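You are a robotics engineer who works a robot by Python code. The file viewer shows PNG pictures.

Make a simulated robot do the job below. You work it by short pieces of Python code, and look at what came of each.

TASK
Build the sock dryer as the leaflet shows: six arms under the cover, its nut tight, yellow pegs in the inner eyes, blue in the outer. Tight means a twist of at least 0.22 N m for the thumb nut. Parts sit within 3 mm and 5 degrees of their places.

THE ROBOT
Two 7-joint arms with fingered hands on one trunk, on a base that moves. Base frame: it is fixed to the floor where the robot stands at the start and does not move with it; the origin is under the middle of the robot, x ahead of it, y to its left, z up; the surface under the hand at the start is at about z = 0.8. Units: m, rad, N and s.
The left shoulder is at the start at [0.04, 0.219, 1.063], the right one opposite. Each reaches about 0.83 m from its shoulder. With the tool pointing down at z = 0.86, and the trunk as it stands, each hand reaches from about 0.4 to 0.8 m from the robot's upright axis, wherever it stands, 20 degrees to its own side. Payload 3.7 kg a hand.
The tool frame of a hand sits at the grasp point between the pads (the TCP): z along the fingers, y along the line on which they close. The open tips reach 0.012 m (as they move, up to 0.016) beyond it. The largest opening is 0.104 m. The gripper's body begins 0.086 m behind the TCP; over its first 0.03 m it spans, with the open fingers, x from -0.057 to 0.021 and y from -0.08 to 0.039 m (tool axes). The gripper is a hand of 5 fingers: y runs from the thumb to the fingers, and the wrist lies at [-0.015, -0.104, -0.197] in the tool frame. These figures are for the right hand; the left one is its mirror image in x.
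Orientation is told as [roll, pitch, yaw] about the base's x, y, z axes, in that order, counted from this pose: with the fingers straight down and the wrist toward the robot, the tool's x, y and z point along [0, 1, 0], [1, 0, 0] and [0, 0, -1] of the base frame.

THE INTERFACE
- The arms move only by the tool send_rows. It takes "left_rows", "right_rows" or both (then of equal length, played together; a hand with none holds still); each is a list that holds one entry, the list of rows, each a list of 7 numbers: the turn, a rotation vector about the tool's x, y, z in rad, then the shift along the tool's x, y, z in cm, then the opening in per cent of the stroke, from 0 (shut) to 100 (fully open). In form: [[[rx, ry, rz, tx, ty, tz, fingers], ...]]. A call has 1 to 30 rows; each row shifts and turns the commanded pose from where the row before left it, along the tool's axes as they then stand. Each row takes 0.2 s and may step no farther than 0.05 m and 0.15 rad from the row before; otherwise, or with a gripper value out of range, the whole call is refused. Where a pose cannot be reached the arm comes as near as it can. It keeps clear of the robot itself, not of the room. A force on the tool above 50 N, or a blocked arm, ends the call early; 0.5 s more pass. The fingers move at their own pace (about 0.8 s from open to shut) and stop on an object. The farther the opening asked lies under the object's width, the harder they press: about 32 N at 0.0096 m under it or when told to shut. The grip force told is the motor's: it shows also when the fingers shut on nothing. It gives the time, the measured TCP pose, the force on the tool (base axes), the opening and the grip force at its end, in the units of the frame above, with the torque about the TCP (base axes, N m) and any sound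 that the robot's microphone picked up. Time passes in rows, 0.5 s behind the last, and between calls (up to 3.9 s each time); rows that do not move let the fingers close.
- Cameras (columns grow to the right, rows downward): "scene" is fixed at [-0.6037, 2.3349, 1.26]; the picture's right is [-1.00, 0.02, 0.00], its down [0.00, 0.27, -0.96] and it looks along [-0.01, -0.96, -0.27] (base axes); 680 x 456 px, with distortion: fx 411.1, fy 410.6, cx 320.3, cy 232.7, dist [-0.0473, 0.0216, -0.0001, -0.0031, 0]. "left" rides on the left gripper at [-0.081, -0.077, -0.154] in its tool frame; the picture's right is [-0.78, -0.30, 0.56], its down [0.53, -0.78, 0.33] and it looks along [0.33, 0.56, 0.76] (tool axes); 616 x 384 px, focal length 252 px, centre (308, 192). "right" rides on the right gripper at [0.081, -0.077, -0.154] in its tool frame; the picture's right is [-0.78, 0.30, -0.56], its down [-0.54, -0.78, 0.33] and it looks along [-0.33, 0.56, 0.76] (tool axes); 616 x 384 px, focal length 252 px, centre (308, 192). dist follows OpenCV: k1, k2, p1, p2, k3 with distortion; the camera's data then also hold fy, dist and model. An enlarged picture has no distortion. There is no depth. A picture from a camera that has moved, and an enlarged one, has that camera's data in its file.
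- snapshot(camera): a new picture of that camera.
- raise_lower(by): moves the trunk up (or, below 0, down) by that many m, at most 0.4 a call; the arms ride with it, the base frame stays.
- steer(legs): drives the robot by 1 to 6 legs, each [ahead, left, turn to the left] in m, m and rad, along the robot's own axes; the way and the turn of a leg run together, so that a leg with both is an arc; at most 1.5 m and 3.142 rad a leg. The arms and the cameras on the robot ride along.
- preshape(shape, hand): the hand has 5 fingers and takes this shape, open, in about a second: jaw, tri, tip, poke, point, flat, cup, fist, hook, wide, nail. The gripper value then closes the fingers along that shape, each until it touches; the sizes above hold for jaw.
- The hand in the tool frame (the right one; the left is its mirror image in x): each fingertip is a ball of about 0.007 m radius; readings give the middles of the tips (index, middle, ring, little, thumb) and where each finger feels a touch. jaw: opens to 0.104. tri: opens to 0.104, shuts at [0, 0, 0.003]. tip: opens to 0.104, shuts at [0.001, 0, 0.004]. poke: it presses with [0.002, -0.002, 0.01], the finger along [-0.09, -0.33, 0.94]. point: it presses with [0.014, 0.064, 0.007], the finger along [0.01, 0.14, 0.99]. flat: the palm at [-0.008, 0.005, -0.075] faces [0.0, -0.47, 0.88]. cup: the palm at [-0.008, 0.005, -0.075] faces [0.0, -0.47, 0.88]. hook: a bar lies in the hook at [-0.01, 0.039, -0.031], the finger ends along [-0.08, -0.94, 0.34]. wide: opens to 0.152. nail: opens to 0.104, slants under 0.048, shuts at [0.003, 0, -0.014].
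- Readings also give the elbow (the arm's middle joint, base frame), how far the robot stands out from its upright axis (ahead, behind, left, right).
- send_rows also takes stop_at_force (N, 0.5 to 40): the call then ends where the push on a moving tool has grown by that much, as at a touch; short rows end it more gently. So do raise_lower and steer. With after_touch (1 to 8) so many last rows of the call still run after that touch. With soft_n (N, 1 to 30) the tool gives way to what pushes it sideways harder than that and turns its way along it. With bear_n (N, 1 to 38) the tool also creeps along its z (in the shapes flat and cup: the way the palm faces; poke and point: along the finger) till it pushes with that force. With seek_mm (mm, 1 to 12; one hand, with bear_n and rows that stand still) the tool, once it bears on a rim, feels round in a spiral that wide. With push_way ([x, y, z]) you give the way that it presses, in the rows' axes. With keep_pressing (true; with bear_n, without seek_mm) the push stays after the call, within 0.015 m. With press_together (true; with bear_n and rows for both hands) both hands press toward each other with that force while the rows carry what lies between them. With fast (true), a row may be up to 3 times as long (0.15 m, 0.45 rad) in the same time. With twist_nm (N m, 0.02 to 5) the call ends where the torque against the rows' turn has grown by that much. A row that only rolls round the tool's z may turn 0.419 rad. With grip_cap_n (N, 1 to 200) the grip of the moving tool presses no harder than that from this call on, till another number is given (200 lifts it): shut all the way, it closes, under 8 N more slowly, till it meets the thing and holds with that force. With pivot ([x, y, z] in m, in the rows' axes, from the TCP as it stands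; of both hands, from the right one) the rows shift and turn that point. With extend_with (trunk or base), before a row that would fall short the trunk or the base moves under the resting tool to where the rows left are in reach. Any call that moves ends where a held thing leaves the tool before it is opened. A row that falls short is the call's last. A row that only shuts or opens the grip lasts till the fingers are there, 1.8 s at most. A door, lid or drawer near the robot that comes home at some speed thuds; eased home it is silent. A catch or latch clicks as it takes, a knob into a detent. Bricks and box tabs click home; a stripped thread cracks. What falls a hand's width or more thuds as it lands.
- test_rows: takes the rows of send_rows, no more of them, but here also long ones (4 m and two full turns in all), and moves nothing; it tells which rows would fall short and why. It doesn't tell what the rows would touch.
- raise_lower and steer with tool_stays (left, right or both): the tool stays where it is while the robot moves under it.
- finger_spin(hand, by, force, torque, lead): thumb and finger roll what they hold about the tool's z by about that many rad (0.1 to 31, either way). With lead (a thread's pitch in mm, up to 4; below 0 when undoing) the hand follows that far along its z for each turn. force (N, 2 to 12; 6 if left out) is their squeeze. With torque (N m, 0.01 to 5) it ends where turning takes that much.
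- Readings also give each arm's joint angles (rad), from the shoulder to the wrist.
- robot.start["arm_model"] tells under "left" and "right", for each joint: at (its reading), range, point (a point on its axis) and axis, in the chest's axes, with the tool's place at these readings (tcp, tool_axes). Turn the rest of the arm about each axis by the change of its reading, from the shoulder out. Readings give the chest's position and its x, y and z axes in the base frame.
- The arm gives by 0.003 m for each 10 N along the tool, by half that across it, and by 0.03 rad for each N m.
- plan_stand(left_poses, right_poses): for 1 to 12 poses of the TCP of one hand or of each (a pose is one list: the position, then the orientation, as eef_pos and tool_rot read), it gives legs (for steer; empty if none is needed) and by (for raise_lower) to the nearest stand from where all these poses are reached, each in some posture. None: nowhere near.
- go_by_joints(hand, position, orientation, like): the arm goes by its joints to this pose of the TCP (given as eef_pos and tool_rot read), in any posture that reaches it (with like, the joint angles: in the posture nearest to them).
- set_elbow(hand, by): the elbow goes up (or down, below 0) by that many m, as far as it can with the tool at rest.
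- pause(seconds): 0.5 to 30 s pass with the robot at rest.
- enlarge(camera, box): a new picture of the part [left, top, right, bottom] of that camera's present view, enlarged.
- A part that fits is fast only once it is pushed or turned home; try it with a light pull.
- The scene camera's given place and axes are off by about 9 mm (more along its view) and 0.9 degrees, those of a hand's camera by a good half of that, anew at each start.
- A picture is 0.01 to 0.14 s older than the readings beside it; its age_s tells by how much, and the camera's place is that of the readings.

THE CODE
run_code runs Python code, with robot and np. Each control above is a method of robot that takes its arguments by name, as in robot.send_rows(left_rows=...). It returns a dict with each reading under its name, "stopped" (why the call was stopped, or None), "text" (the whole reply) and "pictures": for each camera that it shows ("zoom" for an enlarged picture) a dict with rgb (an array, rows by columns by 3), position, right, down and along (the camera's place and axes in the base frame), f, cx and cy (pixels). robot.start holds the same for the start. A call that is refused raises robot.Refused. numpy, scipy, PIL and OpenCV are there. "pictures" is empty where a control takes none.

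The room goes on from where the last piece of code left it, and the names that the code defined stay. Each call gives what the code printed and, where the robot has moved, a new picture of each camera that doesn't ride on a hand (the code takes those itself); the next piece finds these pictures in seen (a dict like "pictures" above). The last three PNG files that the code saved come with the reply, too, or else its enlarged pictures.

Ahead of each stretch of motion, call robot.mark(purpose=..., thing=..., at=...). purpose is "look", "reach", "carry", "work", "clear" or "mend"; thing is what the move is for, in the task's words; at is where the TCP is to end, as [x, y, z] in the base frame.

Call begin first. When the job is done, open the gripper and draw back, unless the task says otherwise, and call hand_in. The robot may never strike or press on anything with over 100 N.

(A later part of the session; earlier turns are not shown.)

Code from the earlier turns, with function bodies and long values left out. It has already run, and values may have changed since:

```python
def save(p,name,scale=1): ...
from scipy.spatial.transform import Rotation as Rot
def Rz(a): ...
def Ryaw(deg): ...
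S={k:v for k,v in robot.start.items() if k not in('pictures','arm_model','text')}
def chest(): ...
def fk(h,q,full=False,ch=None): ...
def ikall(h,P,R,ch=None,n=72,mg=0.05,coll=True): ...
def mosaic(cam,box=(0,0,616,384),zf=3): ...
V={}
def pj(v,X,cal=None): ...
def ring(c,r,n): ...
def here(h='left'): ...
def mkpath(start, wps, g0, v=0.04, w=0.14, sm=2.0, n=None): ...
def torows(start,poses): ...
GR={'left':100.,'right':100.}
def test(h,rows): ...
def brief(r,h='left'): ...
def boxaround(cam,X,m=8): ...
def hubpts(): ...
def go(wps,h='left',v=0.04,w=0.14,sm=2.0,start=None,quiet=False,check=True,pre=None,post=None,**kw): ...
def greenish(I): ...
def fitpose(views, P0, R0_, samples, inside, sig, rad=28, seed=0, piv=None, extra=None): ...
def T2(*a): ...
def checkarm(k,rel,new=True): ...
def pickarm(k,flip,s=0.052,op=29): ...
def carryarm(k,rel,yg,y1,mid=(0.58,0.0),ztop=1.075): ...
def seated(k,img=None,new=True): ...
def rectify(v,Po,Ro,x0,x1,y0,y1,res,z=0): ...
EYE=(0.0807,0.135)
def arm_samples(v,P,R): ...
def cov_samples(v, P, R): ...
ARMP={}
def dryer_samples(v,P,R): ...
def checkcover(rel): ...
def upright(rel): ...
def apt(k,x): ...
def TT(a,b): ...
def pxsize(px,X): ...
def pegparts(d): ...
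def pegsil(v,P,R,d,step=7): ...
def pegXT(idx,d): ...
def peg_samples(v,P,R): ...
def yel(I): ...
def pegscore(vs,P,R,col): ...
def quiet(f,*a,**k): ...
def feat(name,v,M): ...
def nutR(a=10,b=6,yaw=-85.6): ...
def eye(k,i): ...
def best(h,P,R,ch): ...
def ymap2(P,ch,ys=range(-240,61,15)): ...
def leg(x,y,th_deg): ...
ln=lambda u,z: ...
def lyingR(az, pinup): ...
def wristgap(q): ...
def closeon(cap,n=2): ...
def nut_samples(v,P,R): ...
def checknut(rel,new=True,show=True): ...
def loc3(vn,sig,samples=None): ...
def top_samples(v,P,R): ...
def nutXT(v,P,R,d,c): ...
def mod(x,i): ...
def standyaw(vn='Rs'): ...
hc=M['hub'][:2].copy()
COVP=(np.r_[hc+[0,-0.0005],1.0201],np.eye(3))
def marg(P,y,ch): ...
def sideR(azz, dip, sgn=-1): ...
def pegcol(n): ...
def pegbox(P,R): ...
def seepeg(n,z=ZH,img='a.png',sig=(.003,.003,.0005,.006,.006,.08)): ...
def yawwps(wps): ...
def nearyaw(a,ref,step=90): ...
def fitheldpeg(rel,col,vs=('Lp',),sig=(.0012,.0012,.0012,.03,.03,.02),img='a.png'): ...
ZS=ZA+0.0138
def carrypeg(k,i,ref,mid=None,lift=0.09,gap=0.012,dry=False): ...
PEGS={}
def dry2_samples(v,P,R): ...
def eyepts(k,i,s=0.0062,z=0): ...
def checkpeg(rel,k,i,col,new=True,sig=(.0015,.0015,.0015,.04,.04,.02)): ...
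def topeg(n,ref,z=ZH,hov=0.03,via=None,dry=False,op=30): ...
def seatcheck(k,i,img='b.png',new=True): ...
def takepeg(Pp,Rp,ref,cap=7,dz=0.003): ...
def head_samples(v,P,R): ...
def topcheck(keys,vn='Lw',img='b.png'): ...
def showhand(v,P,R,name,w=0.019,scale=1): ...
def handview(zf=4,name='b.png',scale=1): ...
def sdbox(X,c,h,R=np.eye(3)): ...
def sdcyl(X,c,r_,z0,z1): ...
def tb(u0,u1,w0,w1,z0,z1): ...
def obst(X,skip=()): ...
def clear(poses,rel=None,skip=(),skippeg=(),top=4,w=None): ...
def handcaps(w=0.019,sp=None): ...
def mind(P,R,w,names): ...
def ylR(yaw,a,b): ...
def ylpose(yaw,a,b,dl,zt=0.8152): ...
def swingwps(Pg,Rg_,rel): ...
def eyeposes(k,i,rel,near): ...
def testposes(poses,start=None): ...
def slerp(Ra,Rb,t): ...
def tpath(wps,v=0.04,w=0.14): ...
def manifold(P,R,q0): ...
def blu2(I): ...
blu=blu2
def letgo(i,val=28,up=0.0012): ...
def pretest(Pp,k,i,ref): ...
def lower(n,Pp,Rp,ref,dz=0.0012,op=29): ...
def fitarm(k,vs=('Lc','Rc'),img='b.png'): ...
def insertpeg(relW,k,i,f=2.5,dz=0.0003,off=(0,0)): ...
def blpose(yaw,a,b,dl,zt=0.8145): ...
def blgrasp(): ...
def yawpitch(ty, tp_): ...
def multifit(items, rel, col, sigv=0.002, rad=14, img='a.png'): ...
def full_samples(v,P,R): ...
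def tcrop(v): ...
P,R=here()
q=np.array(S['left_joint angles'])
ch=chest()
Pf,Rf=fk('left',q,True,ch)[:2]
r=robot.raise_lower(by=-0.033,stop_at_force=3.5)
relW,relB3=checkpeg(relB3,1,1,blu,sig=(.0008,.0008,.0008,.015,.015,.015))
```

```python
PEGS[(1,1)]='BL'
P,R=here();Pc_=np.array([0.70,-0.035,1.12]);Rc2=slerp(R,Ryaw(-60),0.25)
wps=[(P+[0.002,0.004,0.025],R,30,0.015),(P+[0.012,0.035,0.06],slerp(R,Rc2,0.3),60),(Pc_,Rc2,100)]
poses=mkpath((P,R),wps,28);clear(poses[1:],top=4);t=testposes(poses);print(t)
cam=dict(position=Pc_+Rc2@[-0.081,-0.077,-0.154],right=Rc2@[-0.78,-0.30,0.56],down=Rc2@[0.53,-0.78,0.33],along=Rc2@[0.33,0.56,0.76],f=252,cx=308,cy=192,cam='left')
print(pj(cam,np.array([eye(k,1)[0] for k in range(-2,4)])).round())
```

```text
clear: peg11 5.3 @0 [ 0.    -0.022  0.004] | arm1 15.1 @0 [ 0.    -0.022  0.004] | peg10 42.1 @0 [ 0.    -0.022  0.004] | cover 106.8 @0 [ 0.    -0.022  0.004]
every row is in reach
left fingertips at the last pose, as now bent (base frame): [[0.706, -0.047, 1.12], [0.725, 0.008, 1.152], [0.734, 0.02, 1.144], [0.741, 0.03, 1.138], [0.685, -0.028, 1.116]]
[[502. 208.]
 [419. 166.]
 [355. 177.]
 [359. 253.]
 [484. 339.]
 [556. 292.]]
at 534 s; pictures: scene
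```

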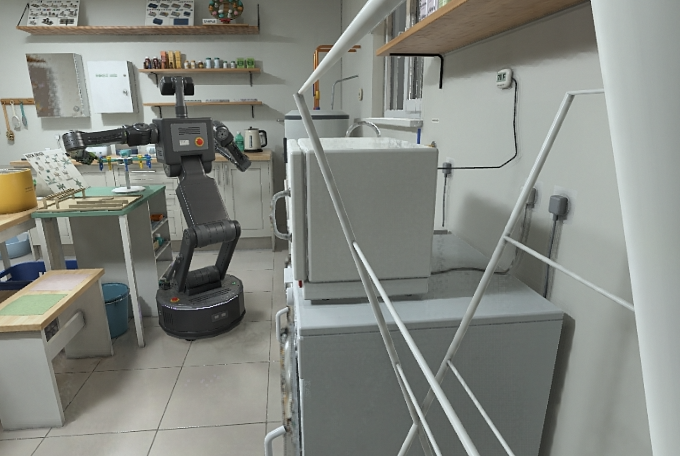

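```python
robot.mark(purpose='clear',thing='blue peg',at=[float(a) for a in Pc_])
r=robot.send_rows(left_rows=[[[0,0,0,0,0,0,28]]]);GR['left']=28;brief(r)
r=go(wps)
V['Lw']=mosaic('left',(300,100,616,384),6);save(V['Lw'],'c.png',0.7)
X=np.concatenate([pegbox(np.r_[eye(k,i)[0][:2],ZS],np.eye(3)) for k,i in PEGS]+[ring(np.r_[hc,0.8],0.1,12)[0],hubpts()])
V['Rw']=mosaic('right',boxaround('right',X,10),6);save(V['Rw'],'a.png',1)
topcheck(sorted(PEGS),'Lw',img=None)
```

```text
t 535.6 stopped None | left [0.6695, -0.1454, 1.0157] [-65.4  -6.1 -31.5] F [0.4, 0.5, 0.6] T [-0.01, 0.01, 0.02] w 0.0277 gf 0.1
t 538.5 stopped None | left [0.6989, -0.035, 1.119] [-48.7  -7.8 -39. ] F [0.5, 0.8, 0.8] T [-0.01, 0.0, 0.02] w 0.1041 gf 0.0
   rows 8 err mm [-0.7 -1.3 -0.9] deg [-0.08 -0.2   0.01] q [ 1.89  1.84 -1.62  1.77  2.21 -0.92  0.24]
-2 0 off mm [0.2 0.5 0.2] yaw 1.3 n 22 22
-2 1 off mm [-0.3  0.3 -0.1] yaw 0.2 n 20 20
-1 0 off mm [0.3 0.6 0. ] yaw -0.5 n 19 19
-1 1 off mm [ 0.3  0.6 -0.1] yaw -2.2 n 17 17
0 0 off mm [-0.1 -0.4  0.3] yaw 0.0 n 18 22
0 1 off mm [-0.6 -0.9  0.2] yaw 1.1 n 20 21
1 0 off mm [-0.2 -0.4  0.2] yaw 0.7 n 26 26
1 1 off mm [-0.1  0.2 -0.2] yaw -0.8 n 26 26
2 0 off mm [-1.2 -0.9  0.2] yaw -0.2 n 32 32
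2 1 off mm [-0.5 -0.5 -0.1] yaw -0.3 n 40 40
3 0 off mm [ 0.1 -0.1  0.2] yaw 0.1 n 27 27
3 1 off mm [-0.3 -0.1 -0. ] yaw -0.3 n 32 32
at 538 s; pictures: scene, c.png, a.png
```

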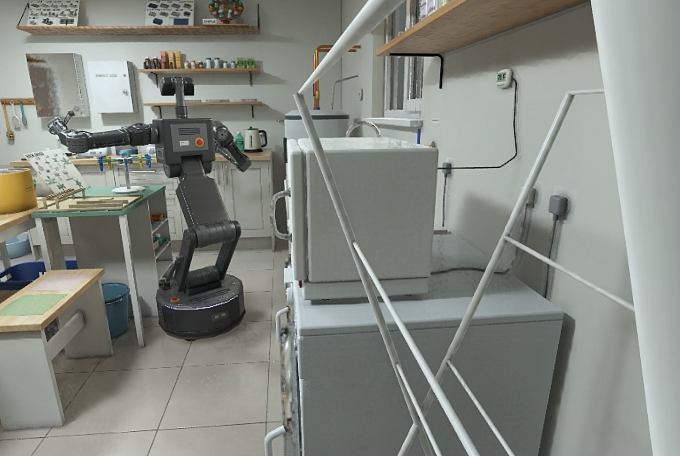

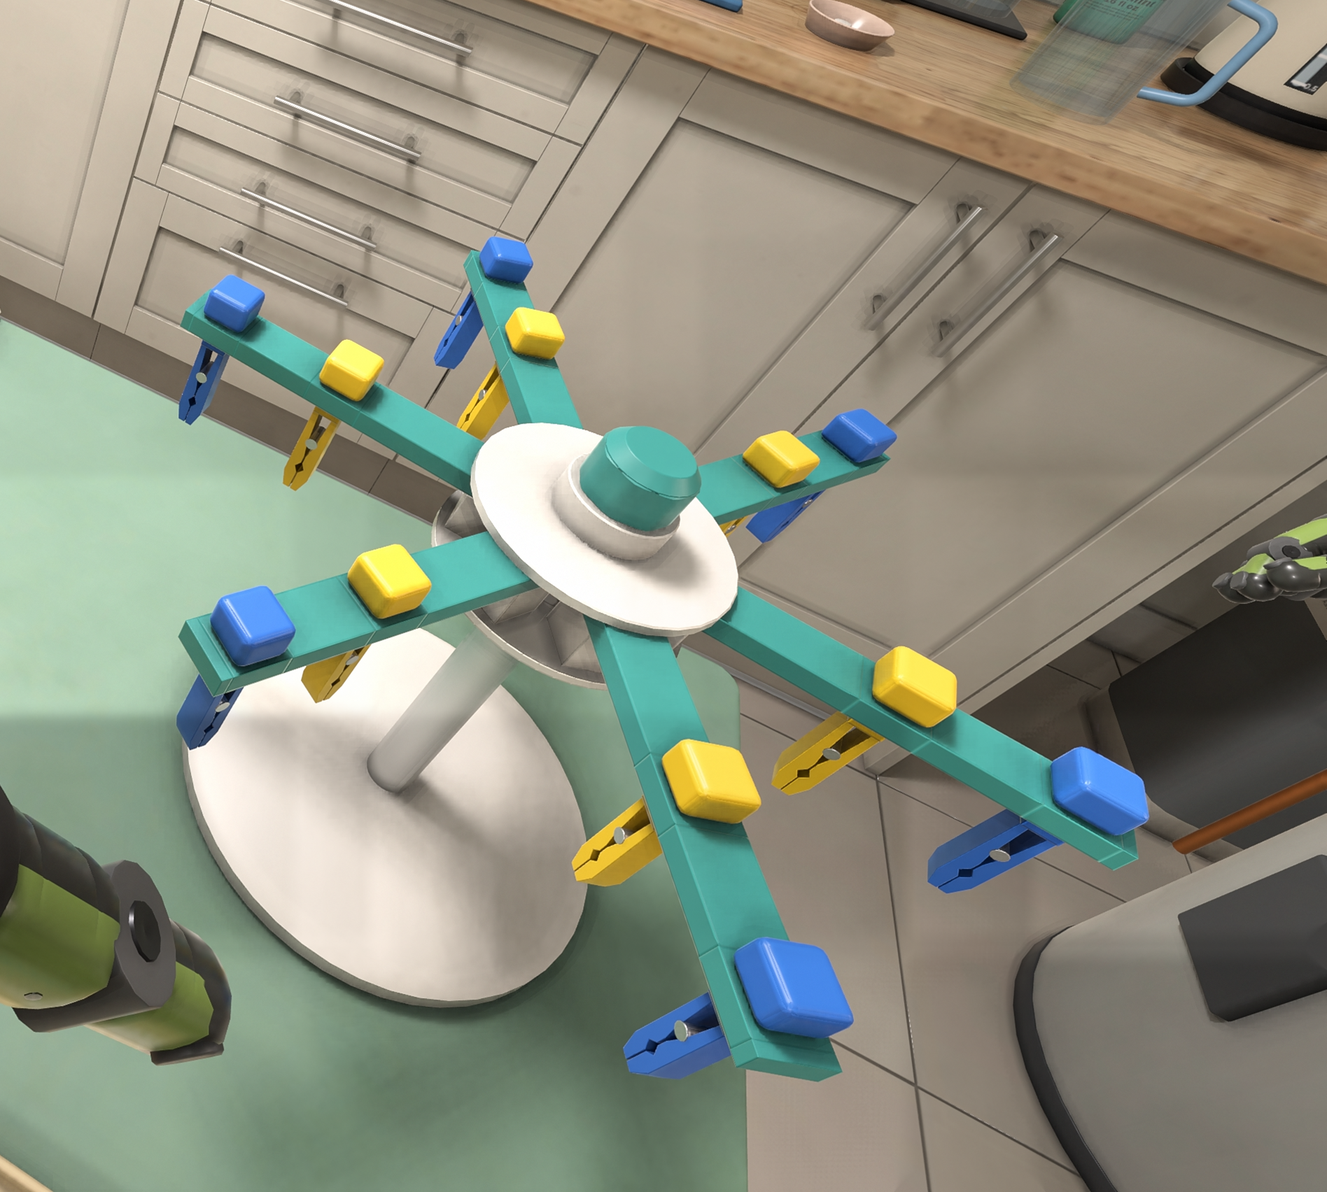

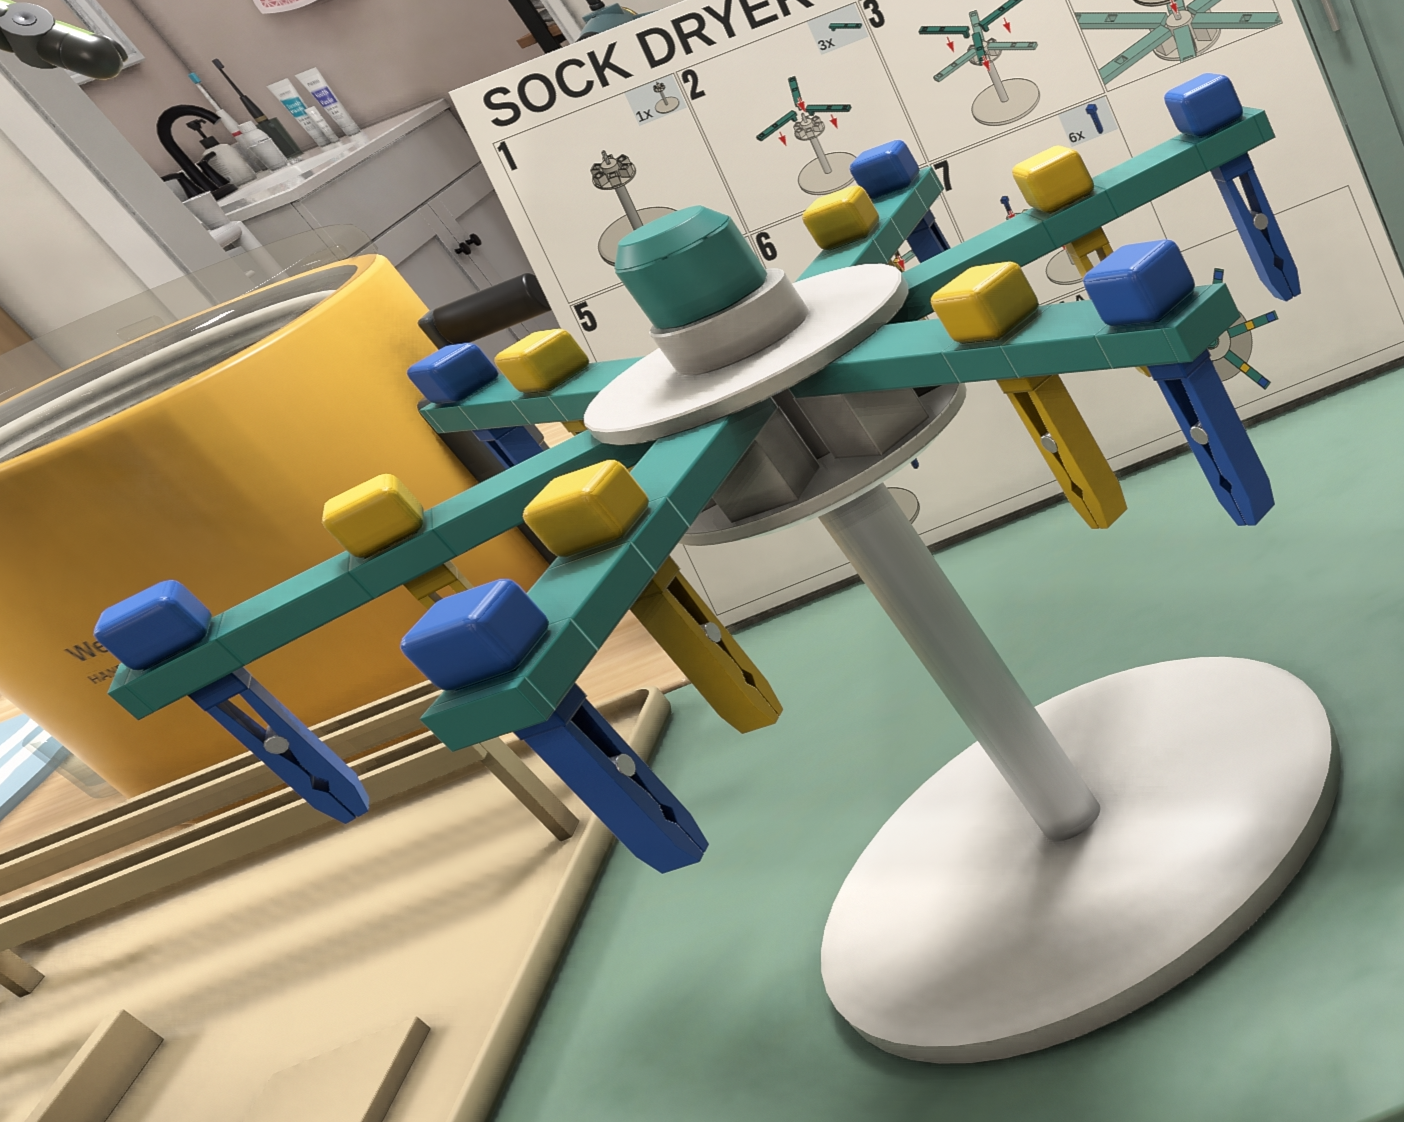

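```python
for vn in('Lw','Rw'):loc3(vn,(.002,.002,.002,.003,.003,.003),full_samples)
vs=[V['Lw'],V['Rw']]
for k in range(-2,4):
    Pa,Ra=ARMP[k]
    def smp(v,P,R):
        x,t=arm_samples(v,P,R);ok=(x[:,2]>-0.009)&(x[:,0]>0.03);return x[ok],t[ok]
    P2,R2,out=quiet(fitpose,vs,Pa,Ra,smp,greenish,[.001,.001,.001,.02,.03,.03],rad=20)
    print('arm',k,'root mm',(Ra.T@(P2-Pa)*1000).round(1),'outer eye mm',(Ra.T@(P2+R2@[EYE[1],0,0]-eye(k,1)[0])*1000).round(1),'deg',np.degrees(Rot.from_matrix(Ra.T@R2).as_rotvec()).round(1))
Pc,Rc_,out=quiet(fitpose,vs,COVP[0],COVP[1],cov_samples,None,[.0015,.0015,.0015,.02,.02,.001],rad=16);print('cover',((Pc[:2]-hc)*1000).round(1),Pc[2].round(4),np.degrees(Rc_[:2,2]).round(1))
Po,Ro,out=quiet(fitpose,vs,np.r_[hc,1.043],np.eye(3),nut_samples,None,[.0015,.0015,.002,.02,.02,.001],rad=16);print('nut',((Po[:2]-hc)*1000).round(1),'foot z',(Po[2]-0.0224).round(4))
for k,i in sorted(PEGS):
    p,ph=eye(k,i);Pk=np.r_[p[:2],ZS]
    def smp(v,P,R):
        x,t=peg_samples(v,P,R);ok=(x[:,2]>-0.0135)|(x[:,2]<-0.028);return x[ok],t[ok]
    Po,Ro,out=quiet(fitpose,vs,Pk,Rz(ph),smp,yel if i==0 else blu,(.0015,.0015,.002,.04,.04,.06),rad=16,piv=[0,0,-0.018])
    print('peg',k,i,(Rz(ph).T@(Po-Pk)*1000).round(1),np.degrees(Rot.from_matrix(Rz(ph).T@Ro).as_rotvec()).round(1))
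V['Tw']=mosaic('right',(0,100,260,384),3);save(V['Tw'],'a.png')
sc=mosaic('scene',(0,120,220,260),5);save(sc,'b.png')
```

```text
fit d mm [ 1.3 -1.6  0.2] deg [-0.2  0.1 -0.1] [(1016, 1568, 0.73)]
   fit d mm [0.3 0.2 1.5] deg [ 0.1  0.2 -0.1] [(1035, 1577, 0.77)]
arm -2 root mm [ 0.4  0.3 -0.2] outer eye mm [ 0.4  0.1 -0.2] deg [-0.4 -0.  -0.1]
arm -1 root mm [-0.1  0.5 -0. ] outer eye mm [-0.1  1.8 -0.1] deg [-0.1  0.   0.5]
arm 0 root mm [0.2 0.5 0. ] outer eye mm [ 0.2 -0.3 -0.3] deg [-0.   0.1 -0.3]
arm 1 root mm [ 0.4  0.1 -0.5] outer eye mm [0.4 0.1 0.2] deg [ 0.2 -0.3 -0. ]
arm 2 root mm [ 0.4 -0.5 -0.1] outer eye mm [ 0.4  0.1 -0.1] deg [-0.3  0.   0.2]
arm 3 root mm [ 1.  -0.5 -0.5] outer eye mm [ 0.9  0.5 -1. ] deg [0.7 0.2 0.4]
cover [ 0.2 -0.4] 1.0202 [-0.6 -0.2]
nut [-0.3  0.2] foot z 1.0211
peg -2 0 [-0.3  0.7  0.1] [ 0.2  0.1 -1.7]
peg -2 1 [-0.5  0.5 -0.1] [0.1 0.1 0.5]
peg -1 0 [-0.3  1.5  0.2] [-0.3 -0.3 -1.2]
peg -1 1 [0.2 1.5 0.2] [-0.1  0.  -2. ]
peg 0 0 [0.2 0.  0.5] [-0.1  0.2 -0.8]
peg 0 1 [-0.1 -0.4  0.4] [-0.3 -0.1  0.6]
peg 1 0 [0.6 0.  1.2] [-0.1 -0.2 -0.2]
peg 1 1 [0.5 0.7 0.6] [-0.2 -0.1  0.1]
peg 2 0 [-0.8 -1.   0.8] [-0.2 -0.3 -0.2]
peg 2 1 [-0.2  0.1  0.1] [-0.2 -0.2 -1. ]
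peg 3 0 [ 0.3 -0.2  0.1] [ 0.4  0.1 -0.4]
peg 3 1 [-0.1 -0.1 -0. ] [-0.2  0.1  0.6]
at 538 s; pictures: a.png, b.png
```

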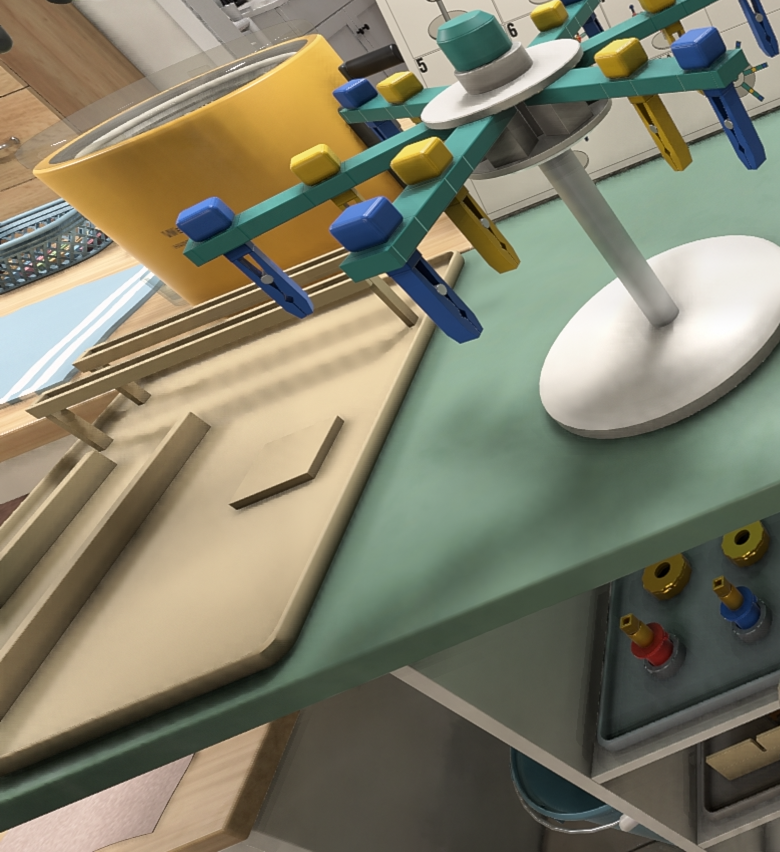

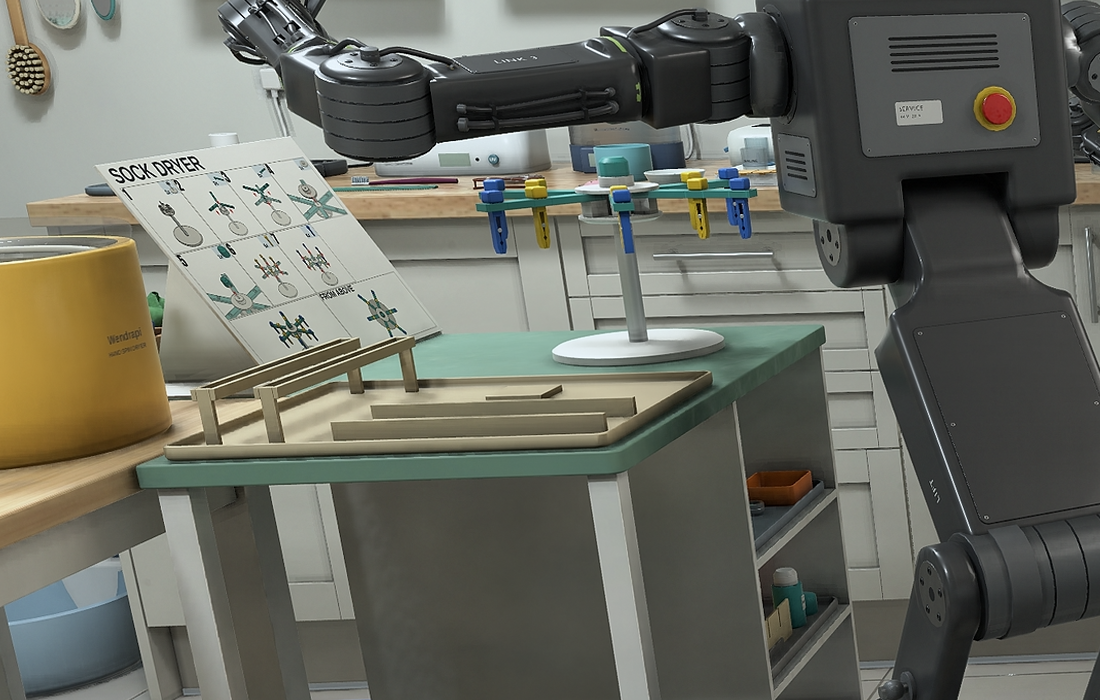

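Request:
hand_in()

```text
Handed in.
```

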